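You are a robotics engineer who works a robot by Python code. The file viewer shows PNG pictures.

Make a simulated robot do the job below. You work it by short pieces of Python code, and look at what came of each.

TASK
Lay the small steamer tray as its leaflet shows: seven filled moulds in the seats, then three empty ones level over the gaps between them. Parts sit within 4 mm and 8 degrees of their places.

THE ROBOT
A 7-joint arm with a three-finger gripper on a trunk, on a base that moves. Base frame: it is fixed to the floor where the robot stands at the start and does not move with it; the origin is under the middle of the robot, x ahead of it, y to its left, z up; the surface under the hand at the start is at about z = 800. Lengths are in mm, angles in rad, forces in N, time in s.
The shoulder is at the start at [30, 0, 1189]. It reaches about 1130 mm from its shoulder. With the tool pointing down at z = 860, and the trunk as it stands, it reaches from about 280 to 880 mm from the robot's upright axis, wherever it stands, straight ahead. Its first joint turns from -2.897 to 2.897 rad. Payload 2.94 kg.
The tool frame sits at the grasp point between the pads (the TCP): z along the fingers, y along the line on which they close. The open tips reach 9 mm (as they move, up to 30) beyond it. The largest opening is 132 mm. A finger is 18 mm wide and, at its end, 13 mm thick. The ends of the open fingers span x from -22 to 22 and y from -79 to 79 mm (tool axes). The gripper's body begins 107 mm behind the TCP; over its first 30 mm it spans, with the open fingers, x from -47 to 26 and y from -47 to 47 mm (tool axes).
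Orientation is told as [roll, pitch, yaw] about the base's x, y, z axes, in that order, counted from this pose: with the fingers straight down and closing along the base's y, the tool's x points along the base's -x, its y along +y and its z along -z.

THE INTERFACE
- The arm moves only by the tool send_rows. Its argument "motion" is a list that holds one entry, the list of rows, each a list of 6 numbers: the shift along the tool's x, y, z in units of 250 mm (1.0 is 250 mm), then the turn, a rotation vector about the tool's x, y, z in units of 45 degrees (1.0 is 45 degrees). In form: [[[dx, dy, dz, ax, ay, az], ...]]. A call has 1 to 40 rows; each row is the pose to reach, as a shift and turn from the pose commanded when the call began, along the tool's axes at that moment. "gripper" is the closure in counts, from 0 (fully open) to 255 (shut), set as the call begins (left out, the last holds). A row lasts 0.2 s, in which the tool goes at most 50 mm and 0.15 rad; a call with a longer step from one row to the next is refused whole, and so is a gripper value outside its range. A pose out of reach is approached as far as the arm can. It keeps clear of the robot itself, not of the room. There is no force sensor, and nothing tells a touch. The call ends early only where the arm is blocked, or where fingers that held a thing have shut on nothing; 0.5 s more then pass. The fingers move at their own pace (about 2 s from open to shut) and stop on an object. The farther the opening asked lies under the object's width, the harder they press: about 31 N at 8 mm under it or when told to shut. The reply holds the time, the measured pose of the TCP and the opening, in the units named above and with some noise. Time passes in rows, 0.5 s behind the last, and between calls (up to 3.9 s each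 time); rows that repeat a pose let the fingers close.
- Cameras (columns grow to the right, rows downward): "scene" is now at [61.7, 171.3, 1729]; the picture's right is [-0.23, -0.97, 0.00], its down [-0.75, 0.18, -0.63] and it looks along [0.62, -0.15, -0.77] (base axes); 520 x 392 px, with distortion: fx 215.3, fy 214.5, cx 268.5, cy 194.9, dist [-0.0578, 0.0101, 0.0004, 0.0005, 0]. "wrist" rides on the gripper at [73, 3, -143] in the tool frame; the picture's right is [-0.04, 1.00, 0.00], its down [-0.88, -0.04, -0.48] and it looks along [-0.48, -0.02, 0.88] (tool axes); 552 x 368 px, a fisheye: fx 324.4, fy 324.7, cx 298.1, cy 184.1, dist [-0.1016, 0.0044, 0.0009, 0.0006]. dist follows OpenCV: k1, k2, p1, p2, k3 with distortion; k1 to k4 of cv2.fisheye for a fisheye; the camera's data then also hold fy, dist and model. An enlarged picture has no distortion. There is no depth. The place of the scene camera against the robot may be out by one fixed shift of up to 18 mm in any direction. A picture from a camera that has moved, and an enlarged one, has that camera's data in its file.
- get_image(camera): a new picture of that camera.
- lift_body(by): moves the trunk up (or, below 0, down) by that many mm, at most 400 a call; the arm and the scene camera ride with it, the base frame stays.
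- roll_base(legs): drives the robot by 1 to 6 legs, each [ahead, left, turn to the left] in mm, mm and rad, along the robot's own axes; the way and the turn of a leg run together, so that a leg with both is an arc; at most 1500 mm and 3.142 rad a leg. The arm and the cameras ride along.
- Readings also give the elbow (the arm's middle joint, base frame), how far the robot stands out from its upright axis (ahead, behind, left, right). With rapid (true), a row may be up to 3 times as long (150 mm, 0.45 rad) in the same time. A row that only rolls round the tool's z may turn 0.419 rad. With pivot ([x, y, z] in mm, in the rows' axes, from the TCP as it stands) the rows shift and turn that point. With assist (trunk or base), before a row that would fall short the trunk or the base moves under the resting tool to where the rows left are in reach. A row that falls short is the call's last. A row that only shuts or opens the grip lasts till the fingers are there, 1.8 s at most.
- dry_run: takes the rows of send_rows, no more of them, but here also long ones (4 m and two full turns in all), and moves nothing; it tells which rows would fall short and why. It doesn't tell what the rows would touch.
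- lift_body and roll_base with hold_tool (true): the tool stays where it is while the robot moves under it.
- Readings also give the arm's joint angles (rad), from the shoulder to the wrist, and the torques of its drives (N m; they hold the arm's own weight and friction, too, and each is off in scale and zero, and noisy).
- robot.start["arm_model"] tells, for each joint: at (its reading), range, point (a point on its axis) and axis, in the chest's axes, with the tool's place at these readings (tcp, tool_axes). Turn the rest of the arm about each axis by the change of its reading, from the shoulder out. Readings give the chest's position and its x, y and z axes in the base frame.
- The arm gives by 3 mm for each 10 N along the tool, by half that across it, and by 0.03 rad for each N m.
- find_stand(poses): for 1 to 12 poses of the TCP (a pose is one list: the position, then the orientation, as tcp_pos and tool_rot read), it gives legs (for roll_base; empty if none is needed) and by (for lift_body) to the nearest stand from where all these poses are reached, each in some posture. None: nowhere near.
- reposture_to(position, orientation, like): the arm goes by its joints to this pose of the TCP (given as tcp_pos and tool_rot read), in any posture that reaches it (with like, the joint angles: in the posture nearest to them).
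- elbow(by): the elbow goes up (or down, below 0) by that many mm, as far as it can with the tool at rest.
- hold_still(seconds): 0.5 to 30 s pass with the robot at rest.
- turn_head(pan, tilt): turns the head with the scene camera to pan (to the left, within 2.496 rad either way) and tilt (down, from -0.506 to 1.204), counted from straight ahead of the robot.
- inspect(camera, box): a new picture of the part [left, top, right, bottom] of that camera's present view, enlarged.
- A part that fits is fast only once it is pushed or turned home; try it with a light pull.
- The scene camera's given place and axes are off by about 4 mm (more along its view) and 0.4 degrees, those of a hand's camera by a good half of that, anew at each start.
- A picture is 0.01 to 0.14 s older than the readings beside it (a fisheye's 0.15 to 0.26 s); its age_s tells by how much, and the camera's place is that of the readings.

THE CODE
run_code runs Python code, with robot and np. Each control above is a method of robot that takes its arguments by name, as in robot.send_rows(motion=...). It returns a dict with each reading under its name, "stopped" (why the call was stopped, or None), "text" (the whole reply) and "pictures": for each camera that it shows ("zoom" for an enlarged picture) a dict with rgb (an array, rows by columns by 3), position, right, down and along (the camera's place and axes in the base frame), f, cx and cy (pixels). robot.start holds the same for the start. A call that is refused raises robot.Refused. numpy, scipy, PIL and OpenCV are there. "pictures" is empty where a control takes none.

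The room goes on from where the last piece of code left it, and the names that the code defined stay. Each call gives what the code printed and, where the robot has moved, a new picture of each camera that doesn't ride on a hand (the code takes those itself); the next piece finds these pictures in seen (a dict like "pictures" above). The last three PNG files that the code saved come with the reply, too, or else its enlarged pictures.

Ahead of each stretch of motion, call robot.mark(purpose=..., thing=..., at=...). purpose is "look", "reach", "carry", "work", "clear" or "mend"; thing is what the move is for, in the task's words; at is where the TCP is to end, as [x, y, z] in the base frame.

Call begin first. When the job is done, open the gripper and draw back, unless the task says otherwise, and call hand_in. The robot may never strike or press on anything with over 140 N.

Request:
begin()

```text
The code runs in /workdir/runs/start0.
time_s: 0.0
tcp_pos: [456.9, 25.0, 1097.9]
tool_rot: [-0.003, 0.001, 0.001]
finger_gap: 132.4
joint angles: [-0.056, -0.075, 0.37, 2.009, 0.0, 0.836, 0.056]
joint torques: [1.77, -18.65, -18.09, -11.67, 0.25, -0.12, -0.03]
elbow: [120.1, 2.0, 1613.8]
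trunk travel left (down, up): [-253.0, 287.0]
robot x, y, heading: [-1.0, 0.9, 0.001]
stands out: [510.0, 270.0, 276.0, 270.0]
chest position: [3.5, 1.3, 1188.3]
chest axes: [[1.0, 0.0, -0.0031], [0.0, 1.0, -0.0011], [0.0031, 0.0011, 1.0]]
head pan, tilt: [-0.234, 0.883]
at 0 s; pictures: scene
```

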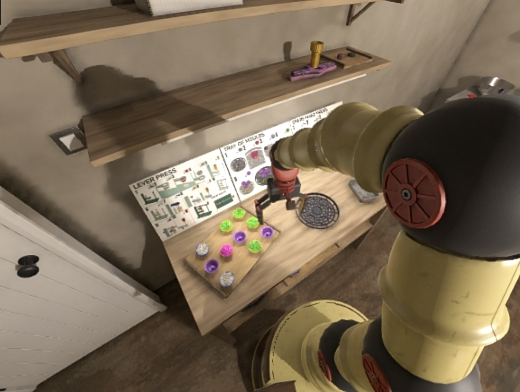

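```python
from PIL import Image
import cv2
def save(p,name): Image.fromarray(np.asarray(p['rgb']).astype(np.uint8)).save(name)
r=robot.get_image(camera='wrist'); w0=r['pictures']['wrist']; save(w0,'w0.png'); print({k:v for k,v in w0.items() if k!='rgb'})
r=robot.inspect(camera='scene',box=[210,115,310,205]); save(r['pictures']['zoom'],'z1.png')
r=robot.inspect(camera='scene',box=[180,195,290,305]); z2=r['pictures']['zoom']; save(z2,'z2.png'); print({k:v for k,v in z2.items() if k!='rgb'}, z2['rgb'].shape)
print(r['text'])
print(robot.start['arm_model'])
```

```text
{'position': array([ 381.8,   27.9, 1240.6]), 'right': array([ 4.340e-02,  9.991e-01, -8.000e-04]), 'down': array([ 0.8794, -0.0378,  0.4747]), 'along': array([ 0.4743, -0.0213, -0.8802]), 'f': 324.4, 'cx': 298.1, 'cy': 184.1, 'fy': 324.7, 'dist': array([-0.1016,  0.0044,  0.0009,  0.0006]), 'model': 'fisheye', 'age_s': 0.217}
{'position': array([  61.7,  171.3, 1729. ]), 'right': array([-0.2318, -0.9728,  0.0018]), 'down': array([-0.7532,  0.1783, -0.6332]), 'along': array([ 0.6156, -0.1481, -0.774 ]), 'f': 745.4, 'cx': 379.2, 'cy': -0.4, 'age_s': 0.03} (392, 520, 3)
3.46 times; it has an f, cx and cy of its own
{'at': [-0.05533, -0.07453, 0.37036, 2.00818, 0.0, 0.83549, 0.05533], 'range': [[-2.86234, 2.86234], [-1.46608, 2.05949], [-0.45379, 1.65806], [0.03491, 2.56563], [-2.86234, 2.86234], [-2.00713, 2.00713], [-3.00197, 3.00197]], 'point': [[26.8, -1.1, -176.8], [26.3, -1.3, 1.2], [9.0, -2.5, 224.1], [113.1, 3.1, 426.2], [239.1, 10.2, 369.1], [447.9, 21.9, 181.9], [448.3, 22.0, 111.9]], 'axis': [[0.0031, 0.0011, -1.0], [-0.0553, 0.9985, 0.0009], [-0.0553, 0.9985, 0.0009], [-0.0553, 0.9985, 0.0009], [0.744, 0.0418, -0.6669], [-0.0554, 0.9985, 0.0009], [0.0052, 0.0012, -1.0]], 'slides': [False, False, False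, False, False, False, False], 'tcp': [449.3, 22.2, -86.1], 'tool_axes': [[-1.0, -0.0001, -0.0052], [-0.0001, 1.0, 0.0012], [0.0052, 0.0012, -1.0]]}
at 0 s; pictures: w0.png, z1.png, z2.png
```

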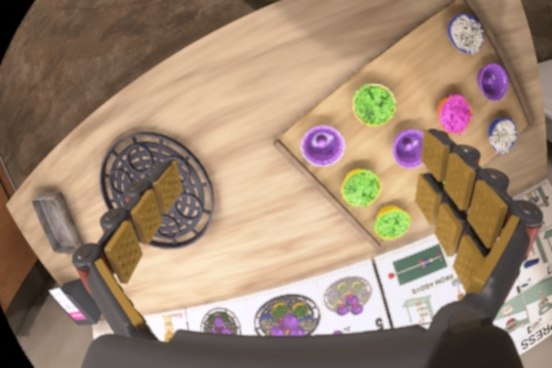

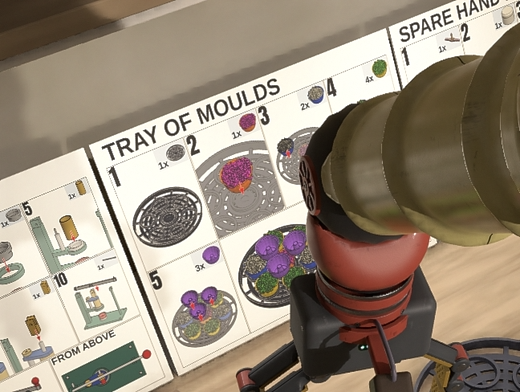

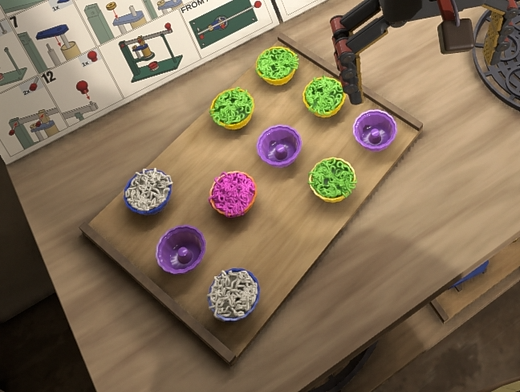

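```python
def zoom(cam,box,name=None,scale=2):
    r=robot.inspect(camera=cam,box=box); p=r['pictures']['zoom']
    if name:
        im=Image.fromarray(np.asarray(p['rgb']).astype(np.uint8)); im=im.resize((im.width*scale,im.height*scale),Image.LANCZOS); im.save(name)
    return p
a=zoom('scene',[220,130,280,175],'z1.png')
b=zoom('scene',[226,160,286,205],'z2.png')
c=zoom('wrist',[190,265,390,345],'z3.png')
```

```text
at 0 s; pictures: z1.png, z2.png, z3.png
```

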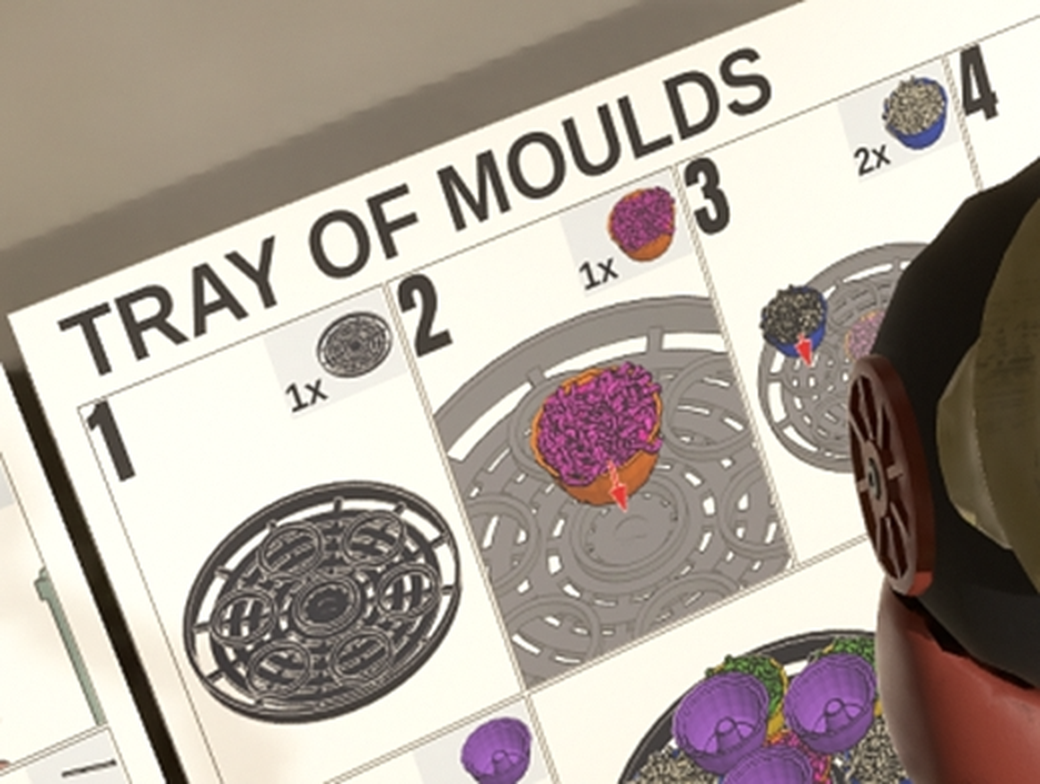

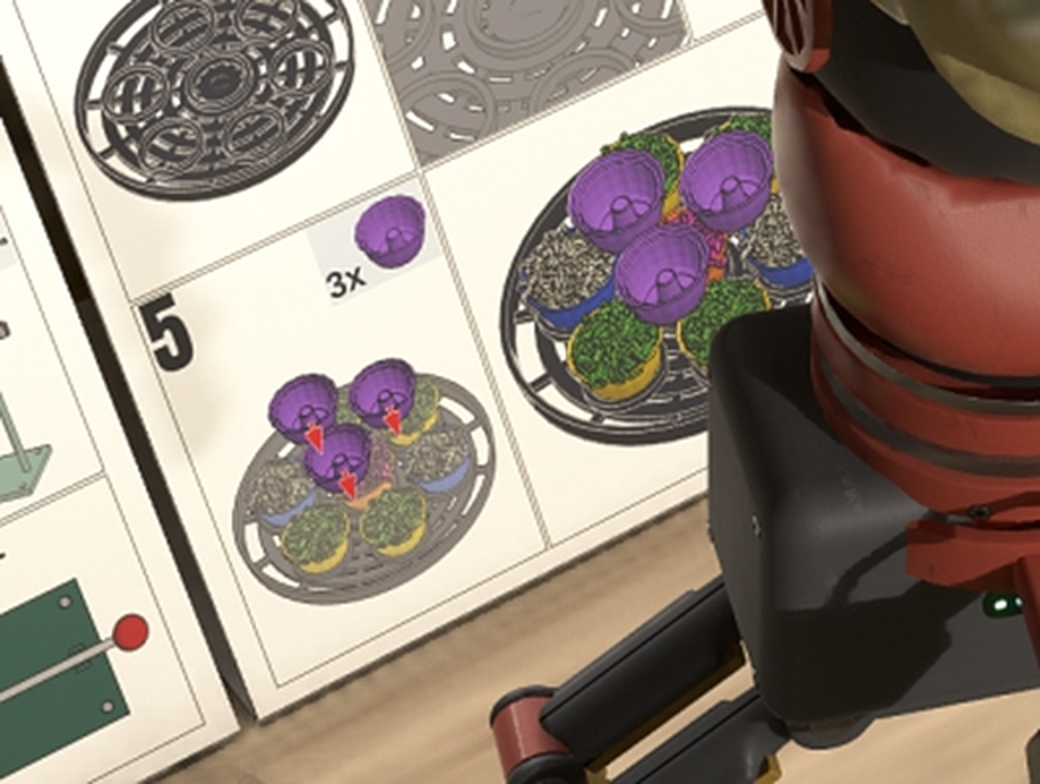

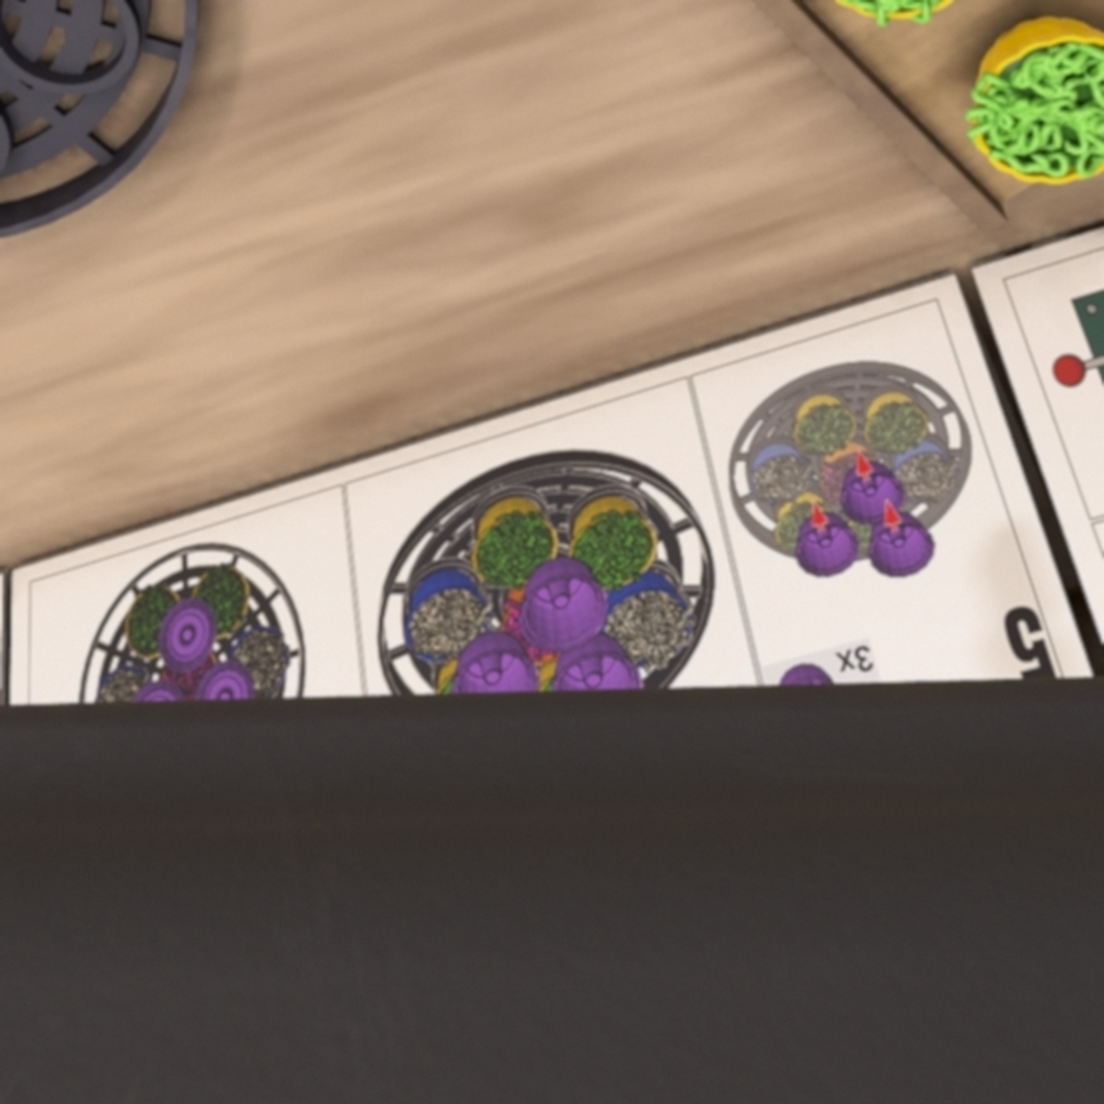

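```python
zt=zoom('scene',[288,183,348,238],'z1.png')
wt=zoom('wrist',[90,120,225,255],'z2.png')
wm=zoom('wrist',[290,70,430,250],'z3.png')
for p in (zt,wt,wm): print({k:v for k,v in p.items() if k!='rgb'}, p['rgb'].shape)
```

```text
{'position': array([  61.7,  171.3, 1729. ]), 'right': array([-0.2318, -0.9728,  0.0018]), 'down': array([-0.7532,  0.1783, -0.6332]), 'along': array([ 0.6156, -0.1481, -0.774 ]), 'f': 1513.8, 'cx': -90.6, 'cy': 84.6, 'age_s': 0.03} (392, 520, 3)
{'position': array([ 381.8,   27.9, 1240.6]), 'right': array([ 4.340e-02,  9.991e-01, -8.000e-04]), 'down': array([ 0.8794, -0.0378,  0.4747]), 'along': array([ 0.4743, -0.0213, -0.8802]), 'f': 937.4, 'cx': 767.9, 'cy': 262.6, 'age_s': 0.217} (552, 552, 3)
{'position': array([ 381.8,   27.9, 1240.6]), 'right': array([ 4.340e-02,  9.991e-01, -8.000e-04]), 'down': array([ 0.8794, -0.0378,  0.4747]), 'along': array([ 0.4743, -0.0213, -0.8802]), 'f': 878.1, 'cx': 81.6, 'cy': 355.3, 'age_s': 0.217} (552, 552, 3)
at 0 s; pictures: z1.png, z2.png, z3.png
```

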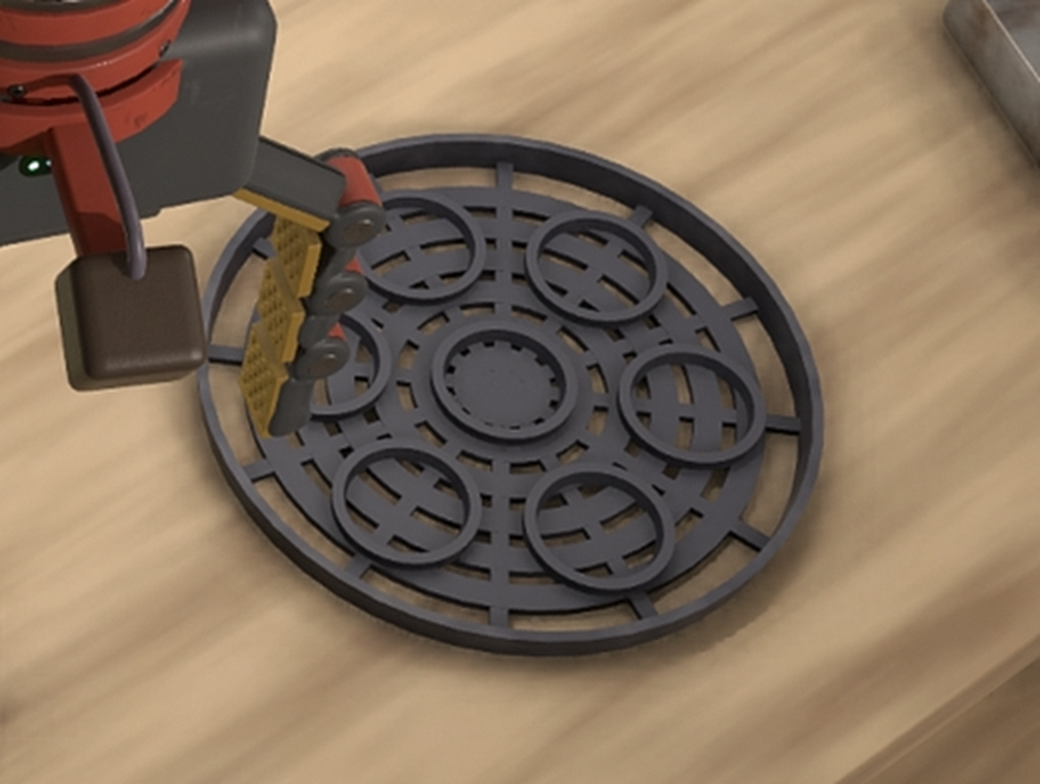

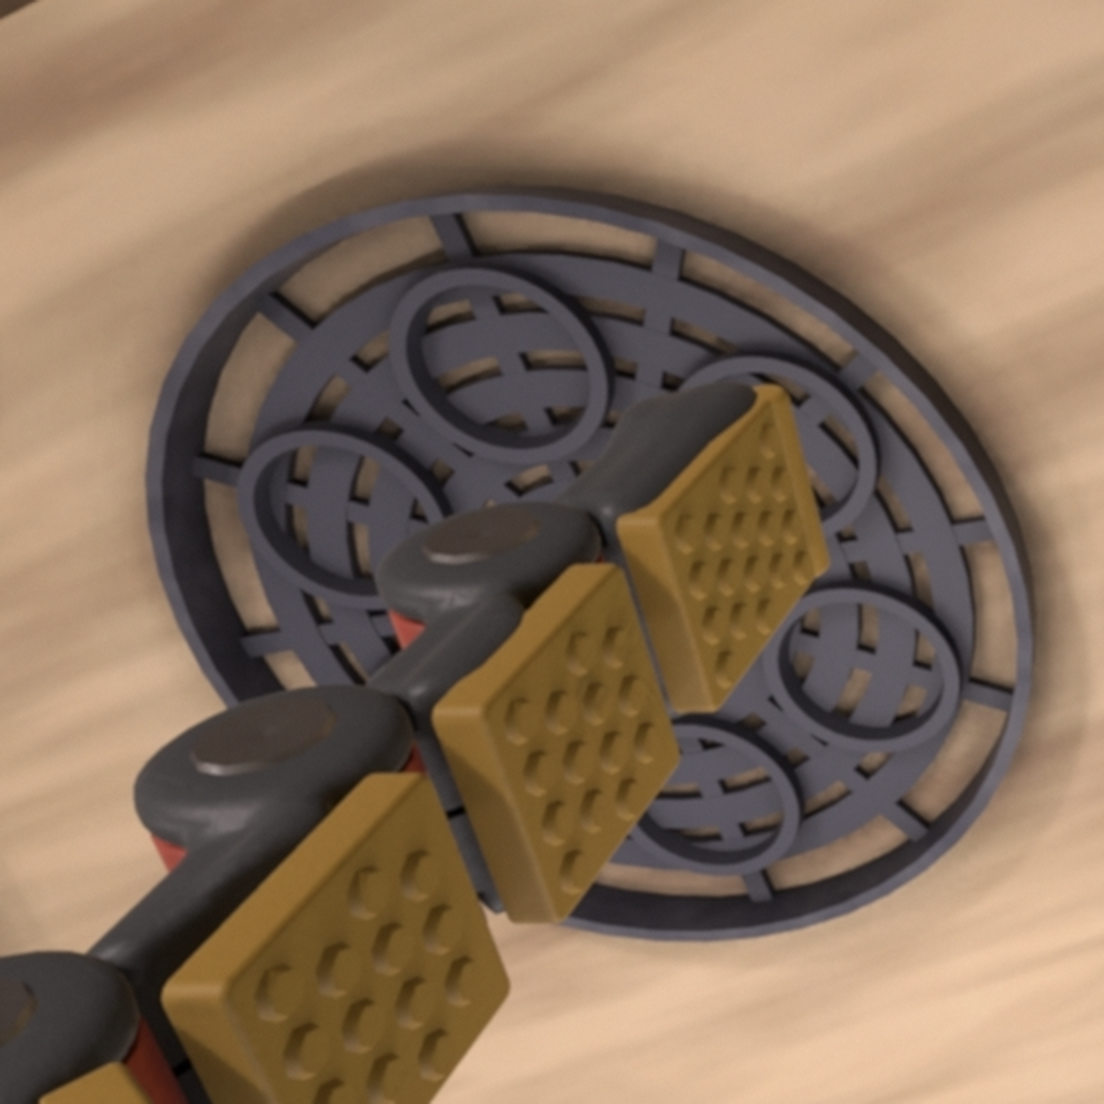

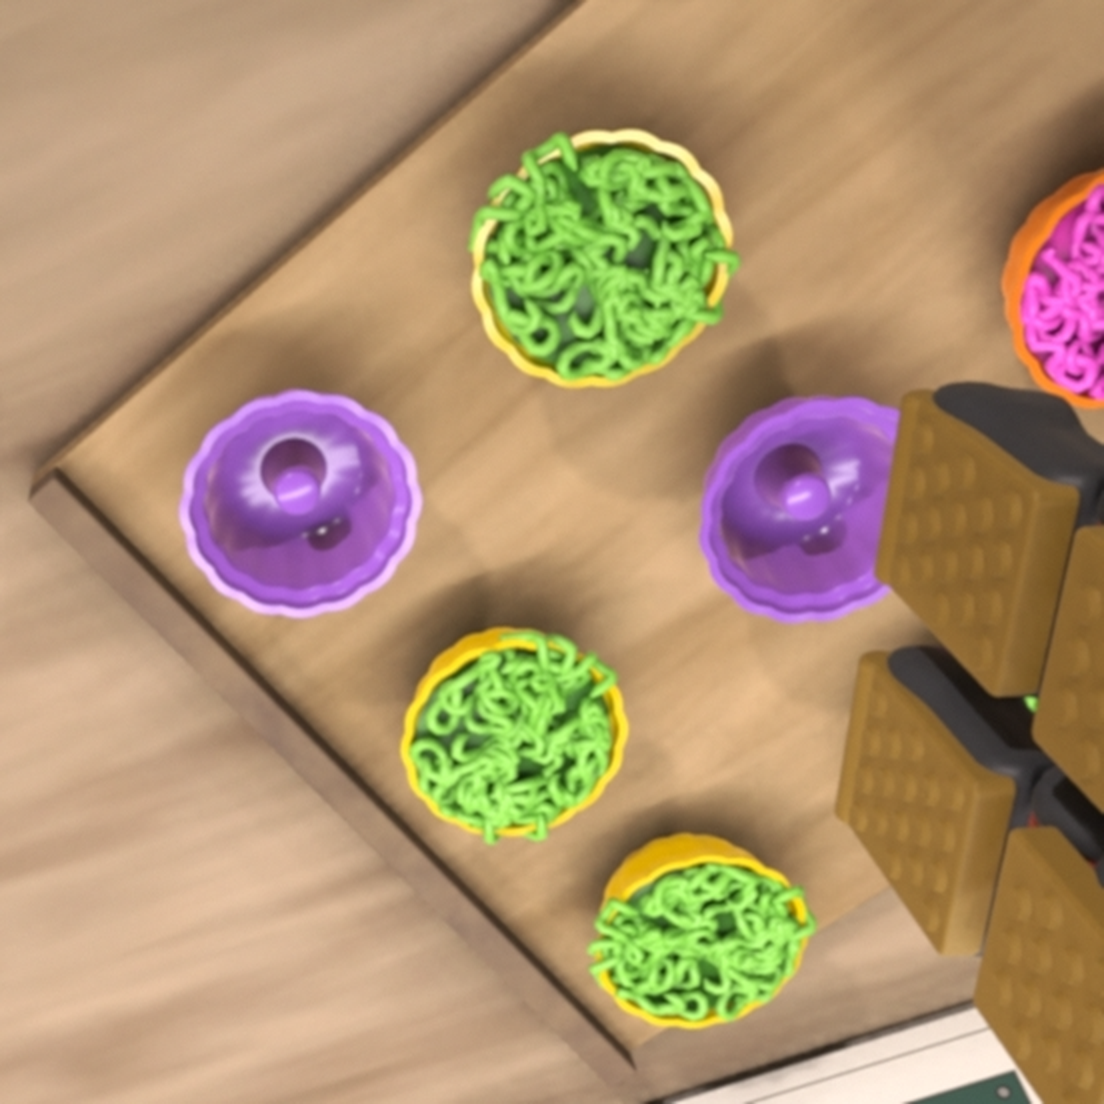

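```python
def axes(p):
    R=np.array([p['right'],p['down'],p['along']],float)
    u,s,vt=np.linalg.svd(R); return u@vt
def ray(p,u,v):
    R=axes(p); d=np.array([(u-p['cx'])/p['f'],(v-p['cy'])/p.get('fy',p['f']),1.0])@R
    return np.array(p['position'],float), d/np.linalg.norm(d)
def onz(p,u,v,z):
    o,d=ray(p,u,v); return o+d*(z-o[2])/d[2]
def proj(p,X):
    X=np.asarray(X,float); c=(X-np.array(p['position']))@axes(p).T
    x=c[...,0]/c[...,2]; y=c[...,1]/c[...,2]
    if 'dist' in p and p['dist'] is not None:
        k=p['dist']
        if p.get('model')=='fisheye':
            r=np.hypot(x,y); th=np.arctan(r); td=th*(1+k[0]*th**2+k[1]*th**4+k[2]*th**6+k[3]*th**8); s=td/np.maximum(r,1e-9); x=x*s;y=y*s
        else:
            r2=x*x+y*y; s=1+k[0]*r2+k[1]*r2**2+k[4]*r2**3
            x,y=x*s+2*k[2]*x*y+k[3]*(r2+2*x*x), y*s+k[2]*(r2+2*y*y)+2*k[3]*x*y
    return np.stack([p['cx']+p['f']*x,p['cy']+p.get('fy',p['f'])*y],-1)
def tri(obs):
    A=np.zeros((3,3));b=np.zeros(3); rs=[ray(*o) for o in obs]
    for o,d in rs:
        M=np.eye(3)-np.outer(d,d);A+=M;b+=M@o
    X=np.linalg.solve(A,b)
    return X,[np.linalg.norm((np.eye(3)-np.outer(d,d))@(X-o)) for o,d in rs]
np.set_printoptions(precision=2,suppress=True,linewidth=160)
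print(tri([(z2,375,129),(wm,301/2,503/2)]))
print(tri([(z2,279,144),(wm,820/2,512/2)]))
print(tri([(zt,595/2,265/2),(wt,862/2,668/2)]),tri([(zt,595/2,265/2),(wt,712/2,795/2)]))
s1=zoom('scene',[243,222,279,256],'z1.png')
s2=zoom('scene',[192,238,240,290],'z2.png')
s3=zoom('scene',[245,170,310,230],'z3.png')
print(s1['f'],s2['f'],s3['f'])
```

```text
(array([544.46,  56.86, 843.35]), [np.float64(4.70693943800631), np.float64(4.706939438006302)])
(array([558.49, 186.97, 830.13]), [np.float64(4.7675780610921885), np.float64(4.767578061092277)])
(array([-351.56,  519.14, 2380.13]), [np.float64(35.23779322535821), np.float64(35.23779322535787)]) (array([1127.37, -591.61,  171.26]), [np.float64(19.978431524976486), np.float64(19.978431524976454)])
2449.9 1567.3 1395.7
at 0 s; pictures: z1.png, z2.png, z3.png
```

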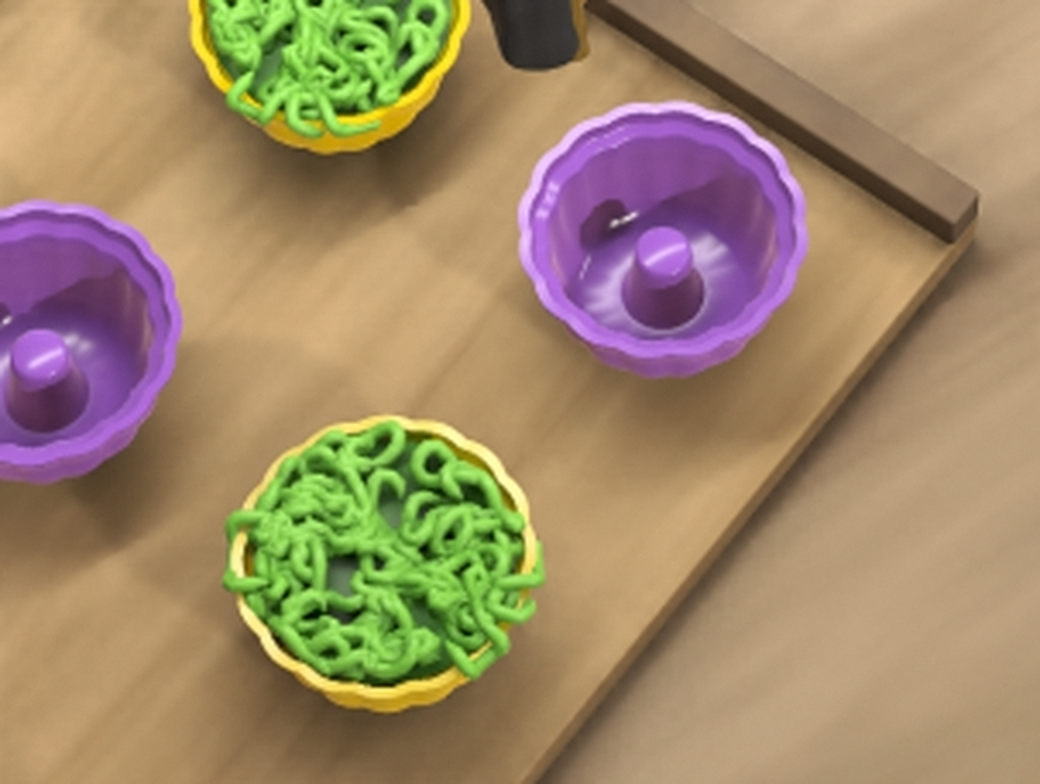

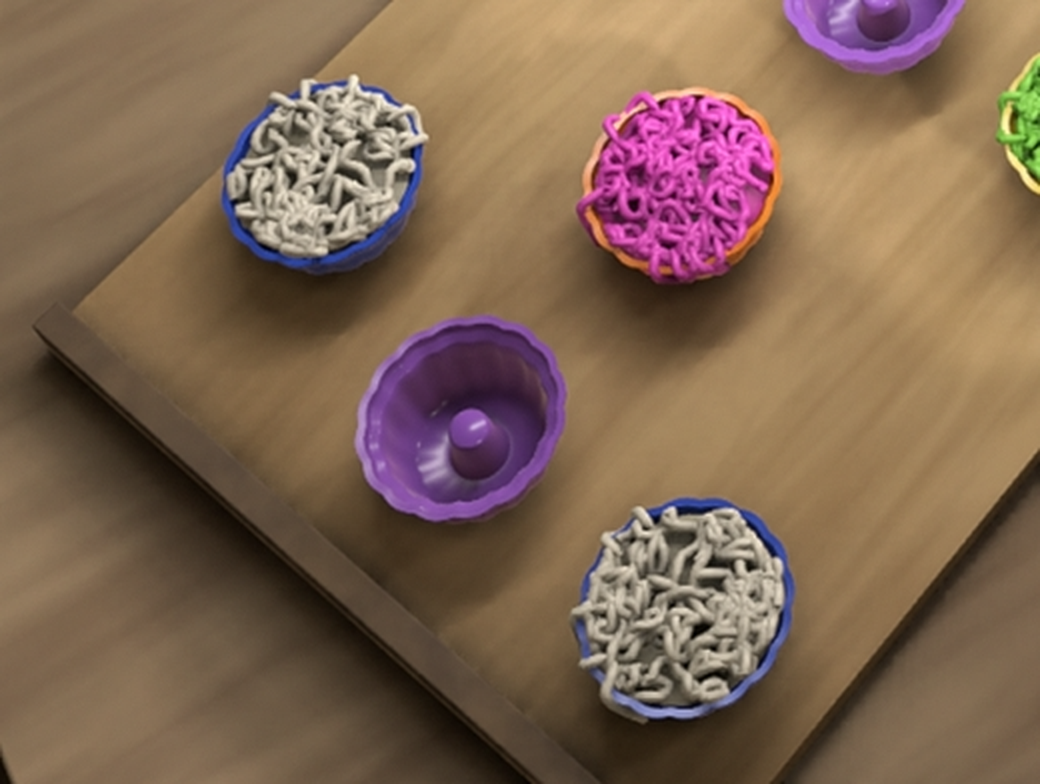

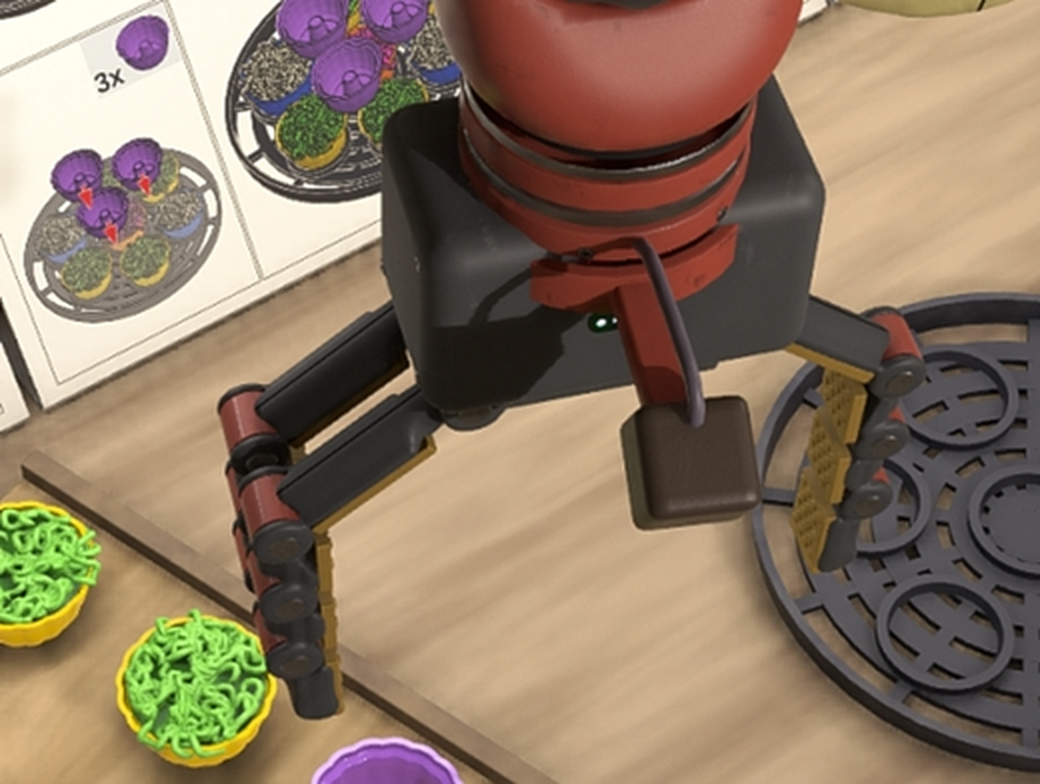

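```python
def top(p,cx,cy,z,half,res=0.25):
    n=int(2*half/res); 
    ys=cy+half-(np.arange(n)+.5)*res; xs=cx+half-(np.arange(n)+.5)*res
    X,Y=np.meshgrid(xs,ys,indexing='ij'); uv=proj(p,np.stack([X,Y,np.full_like(X,z)],-1)).astype(np.float32)
    return cv2.remap(np.asarray(p['rgb']).astype(np.uint8),uv[...,0],uv[...,1],cv2.INTER_CUBIC)
for u,v in [(503,384),(416,248),(595,266),(692,406),(600,529),(406,504)]: print(onz(zt,u/2,v/2,810))
print()
for u,v in [(499,364),(345,515),(862,668),(712,795),(775,448)]: print(onz(wt,u/2,v/2,810))
c=onz(zt,503/2,384/2,810)
Image.fromarray(np.hstack([top(zt,c[0],c[1],810,150,.4),top(wt,c[0],c[1],810,150,.4)])).save('a.png')
Image.fromarray(np.hstack([top(z2,540,220,840,250,.6),top(w0,540,220,840,250,.6)])).save('b.png')
```

```text
[ 634.08 -227.61  810.  ]
[ 701.74 -218.75  810.  ]
[ 677.74 -282.31  810.  ]
[ 608.69 -291.8   810.  ]
[ 566.57 -237.88  810.  ]
[ 592.58 -174.07  810.  ]

[ 557.04 -238.99  810.  ]
[ 597.48 -292.12  810.  ]
[ 650.06 -167.69  810.  ]
[ 690.48 -219.24  810.  ]
[ 583.09 -175.66  810.  ]
at 0 s; pictures: a.png, b.png
```

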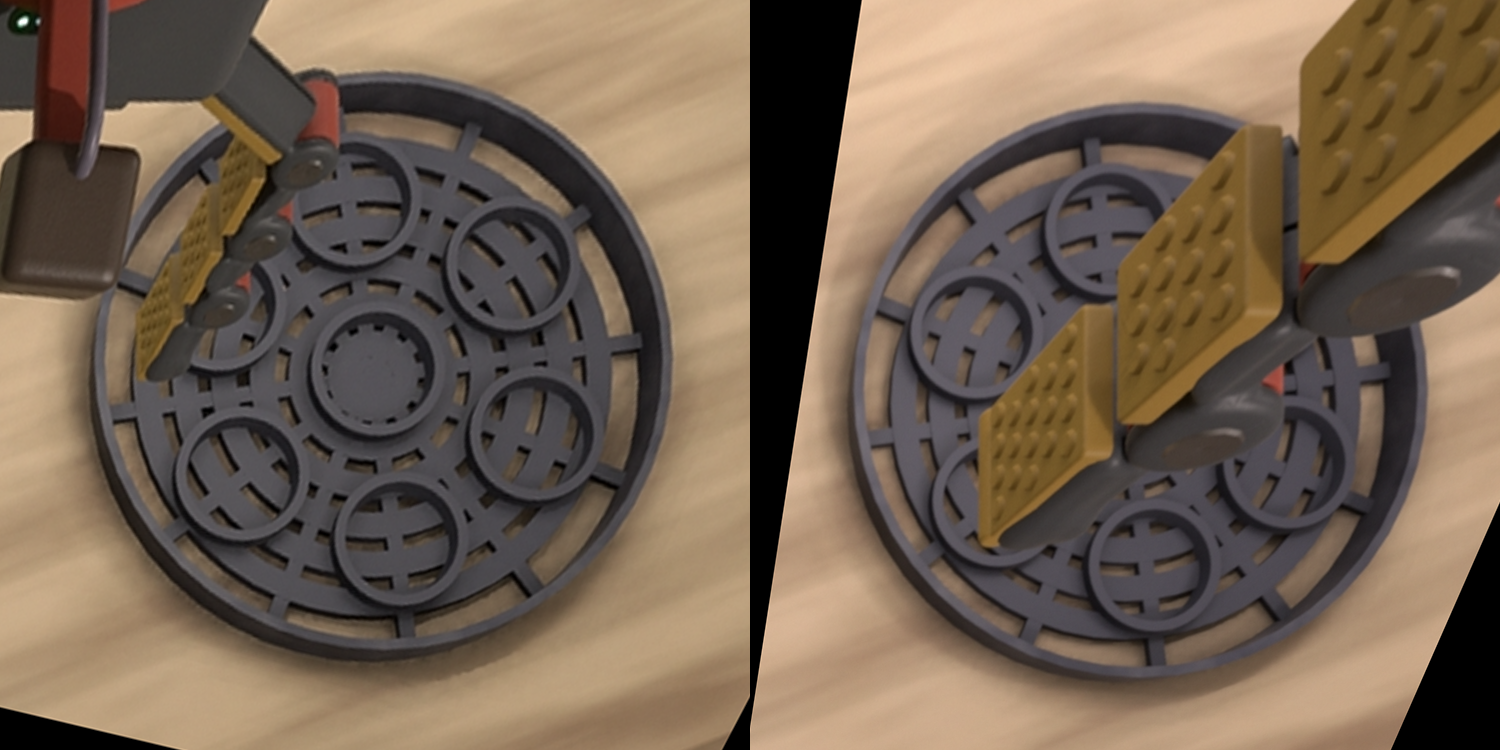

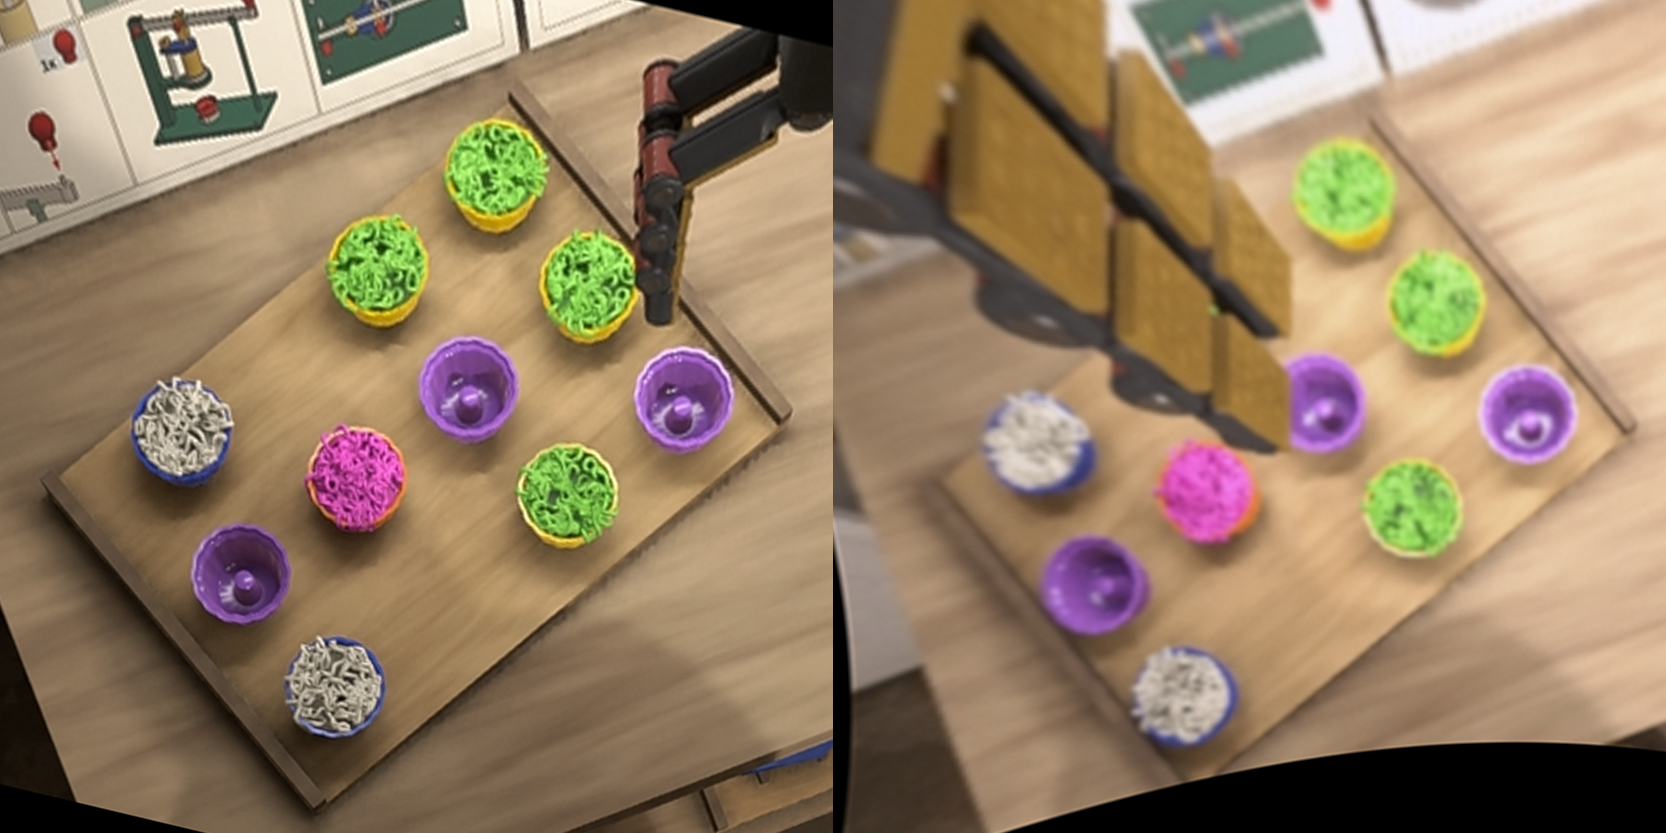

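```python
sh=zoom('scene',[40,20,400,290],'z1.png',scale=3)
sh2=zoom('scene',[60,100,190,260],'z2.png',scale=2)
for i in range(4):
    r=robot.get_image(camera='wrist'); print(r['pictures']['wrist']['position'],r['pictures']['wrist']['along']*1000, {k:v for k,v in r.items() if k not in('pictures','text')})
```

```text
[ 381.8   27.9 1240.6] [ 474.3  -21.3 -880.2] {'stopped': None, 'taken': ''}
[ 381.8   27.9 1240.6] [ 474.3  -21.3 -880.2] {'stopped': None, 'taken': ''}
[ 381.8   27.9 1240.6] [ 474.3  -21.3 -880.2] {'stopped': None, 'taken': ''}
[ 381.8   27.9 1240.6] [ 474.3  -21.3 -880.2] {'stopped': None, 'taken': ''}
at 0 s; pictures: z1.png, z2.png
```

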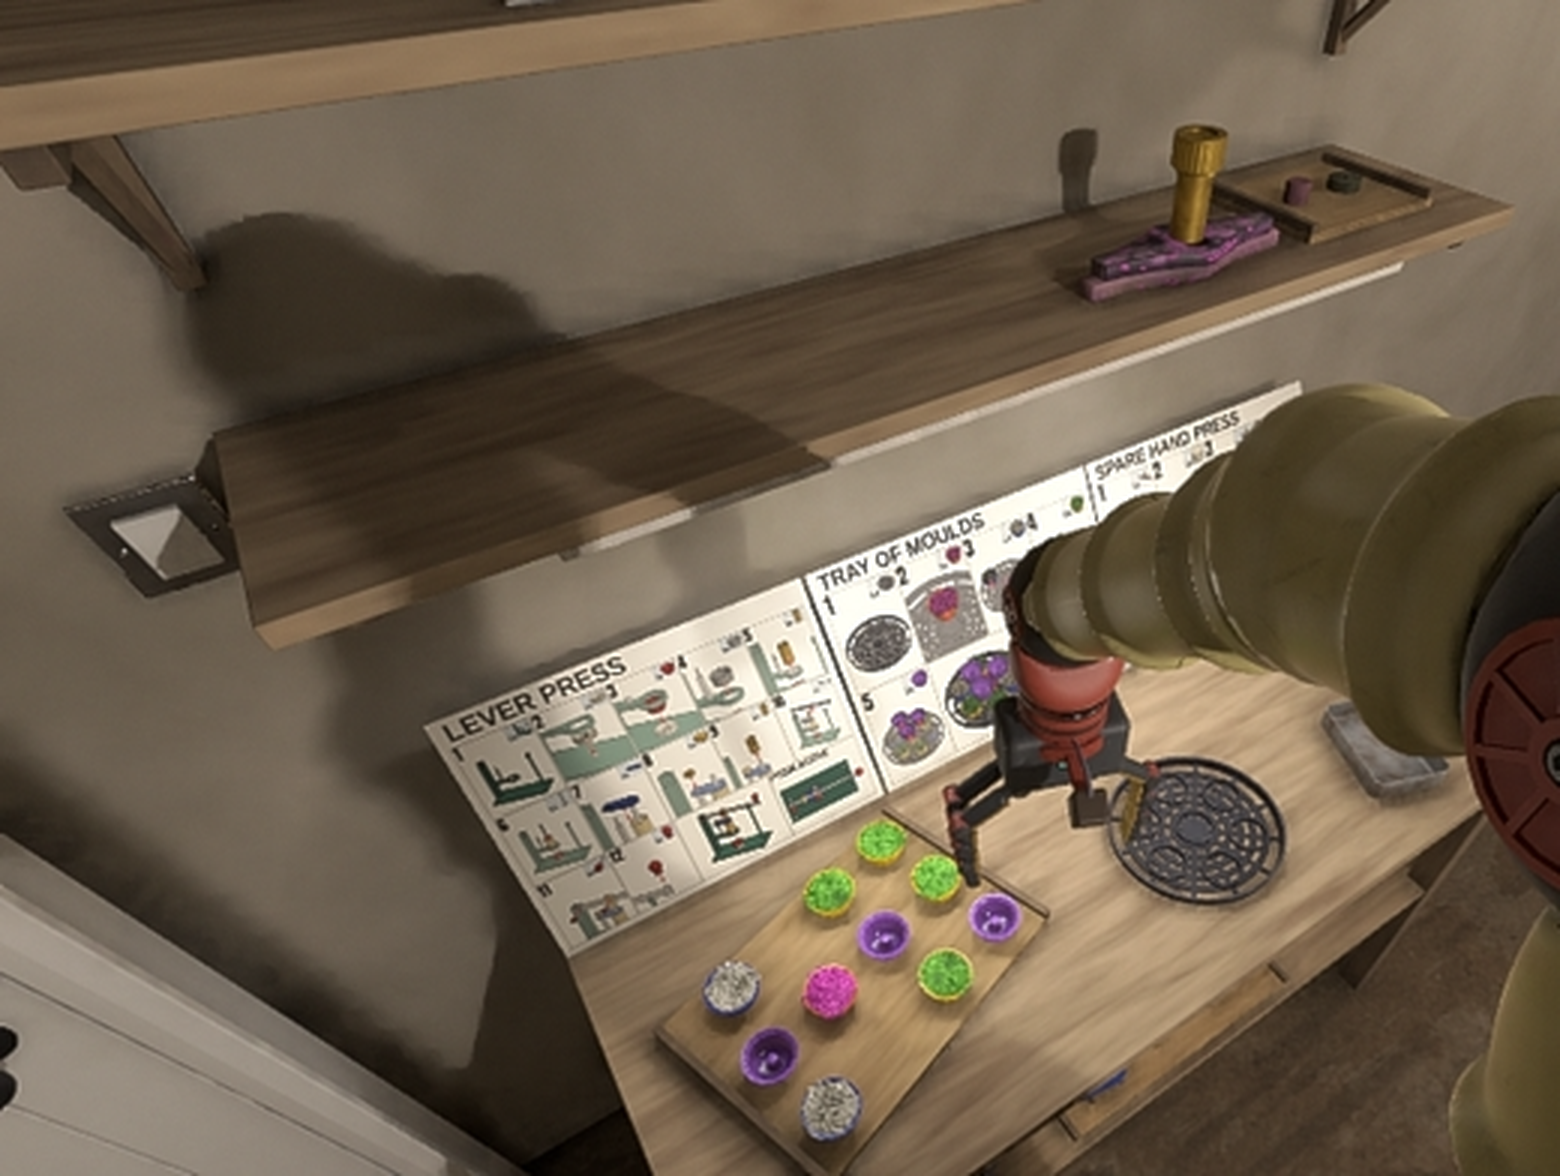

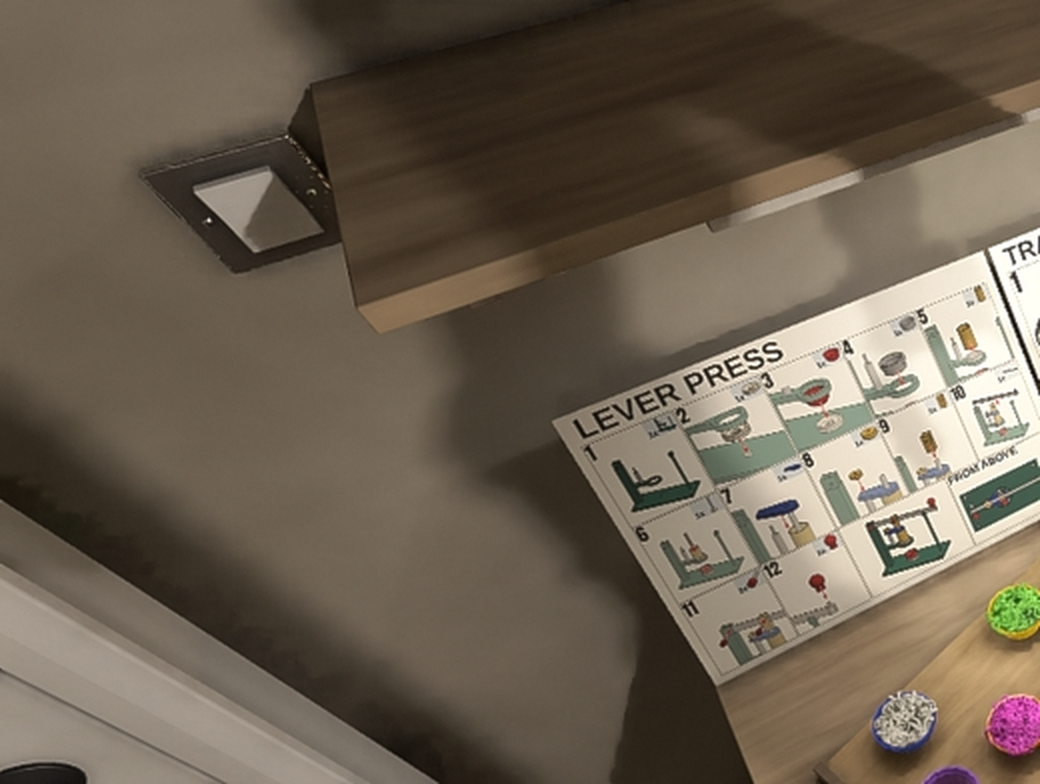

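```python
A=onz(sh,568/3,957/3,800);B=onz(sh,985/3,750/3,800);print(A,B)
t=(B-A)/np.linalg.norm(B-A); nW=np.array([-t[1],t[0],0]); print('n',nW,nW@A, 't',t@A)
def onplane(p,u,v,n,d):
    o,r=ray(p,u,v); return o+r*(d-n@o)/(n@r)
T=onplane(sh,424/3,726/3,t,t@A); print('leaflet top',T,nW@T)
A2=onz(sh,886/3,795/3,800); T=onplane(sh,804/3,576/3,t,t@A2); print('leaflet top',T,nW@T)
for dw in (830,860,890,920):
    S=onplane(sh,215/3,434/3,nW,dw); S2=onplane(sh,1335/3,146/3,nW,dw)
    F=onz(sh,255/3,625/3,S[2]); F2=onz(sh,1515/3,205/3,S[2]); Fb=onplane(sh,272/3,650/3,nW,nW@F)
    print(dw,S,S2,F,nW@F,nW@F2,t@F,t@F2,Fb)
    Bk=onplane(sh,195/3,288/3,nW,dw); Bt=onplane(sh,45/3,185/3,t,t@Bk); print('  upper',Bk,Bt,nW@Bt)
for u,v in [(1000,1125),(1480,810)]:
    E=onz(sh,u/3,v/3,800);print('front',E,nW@E)
```

```text
[634.43 554.13 800.  ] [832.43   7.09 800.  ]
n [0.94 0.34 0.  ] 785.1448193333576 t -305.12588607261307
leaflet top [ 765.67  601.63 1075.64] 924.7238673313703
leaflet top [ 925.59  205.5  1069.72] 940.2723029717436
830 [ 685.64  544.42 1430.71] [1037.24 -426.98 1436.33] [ 477.4   464.37 1430.71] 606.9401956887267 627.2443405357598 -274.1692332949315 783.3312779647248 [ 476.79  466.04 1414.2 ]
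  upper [ 698.85  507.92 1511.39] [ 535.66  448.86 1608.26] 656.4473090149618
860 [ 711.87  560.1  1418.17] [1078.25 -452.13 1424.03] [ 494.87  476.69 1418.17] 627.5637707618635 648.7214099910432 -279.8059621721066 822.147085861538 [ 494.24  478.43 1400.97]
  upper [ 725.64  522.07 1502.24] [ 555.58  460.52 1603.19] 679.1519391346695
890 [ 738.1   575.78 1405.63] [1119.25 -477.28 1411.73] [ 512.34  489.01 1405.63] 648.1873458350003 670.1984794463262 -285.4426910492818 860.9628937583511 [ 511.69  490.82 1387.74]
  upper [ 752.42  536.22 1493.09] [ 575.51  472.19 1598.11] 701.8565692543779
920 [ 764.33  591.47 1393.09] [1160.26 -502.43 1399.42] [ 529.82  501.33 1393.09] 668.8109209081372 691.6755489016097 -291.0794199264569 899.7787016551642 [ 529.14  503.21 1374.51]
  upper [ 779.2   550.38 1483.95] [ 595.43  483.86 1593.04] 724.5611993740853
front [332.16 104.72 800.  ] 347.9670542795352
front [ 578.03 -612.23  800.  ] 335.1542621941245
at 0 s; pictures: none, as the robot has not moved
```

```python
from scipy.spatial.transform import Rotation as Rot
from scipy.optimize import least_squares
from scipy.ndimage import map_coordinates, gaussian_filter
def px2(u,v): return np.array([790-0.6*v,470-0.6*u,840.])
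M={'pink':px2(357,478),'b1':px2(182,429),'b2':px2(335,686),'g1':px2(568,493),'g2':px2(589,283),'g3':px2(494,168),'g4':px2(378,264),'p1':px2(685,396),'p2':px2(468,386),'p3':px2(241,573)}
def zoomat(cam,full,X,rad,h=0):
    a=np.linspace(0,2*np.pi,24); pts=np.array([[X[0]+rad*np.cos(t),X[1]+rad*np.sin(t),X[2]+dz] for t in a for dz in (0,-h)])
    uv=proj(full,pts); H,W=full['rgb'].shape[:2]
    box=[max(0,int(uv[:,0].min())),max(0,int(uv[:,1].min())),min(W,int(uv[:,0].max())+1),min(H,int(uv[:,1].max())+1)]
    return zoom(cam,box)
sc0=robot.get_image(camera='scene')['pictures']['scene']
Z0s={k:zoomat('scene',sc0,X,42,25) for k,X in M.items()}
Z0w={k:zoomat('wrist',w0,X+[-8,-8,0],42,25) for k,X in M.items()}
ks=list(M)
def sheet(ims,n):
    while len(ims)%n: ims=ims+[np.zeros_like(ims[0])]
    return Image.fromarray(np.vstack([np.hstack(ims[i:i+n]) for i in range(0,len(ims),n)]))
sheet([top(Z0s[k],*M[k],45,.3) for k in ks]+[top(Z0w[k],*(M[k]+[-8,-8,0]),45,.3) for k in ks],5).save('a.png')
for k in M: print(k,M[k])
# finger pictures, open
F0w=[zoom('wrist',[140,150,200,210],'f1.png'),zoom('wrist',[400,115,490,230],'f2.png')]
F0s=s3
```

```text
pink [503.2 255.8 840. ]
b1 [532.6 360.8 840. ]
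b2 [378.4 269.  840. ]
g1 [494.2 129.2 840. ]
g2 [620.2 116.6 840. ]
g3 [689.2 173.6 840. ]
g4 [631.6 243.2 840. ]
p1 [552.4  59.  840. ]
p2 [558.4 189.2 840. ]
p3 [446.2 325.4 840. ]
at 0 s; pictures: a.png, f1.png, f2.png
```

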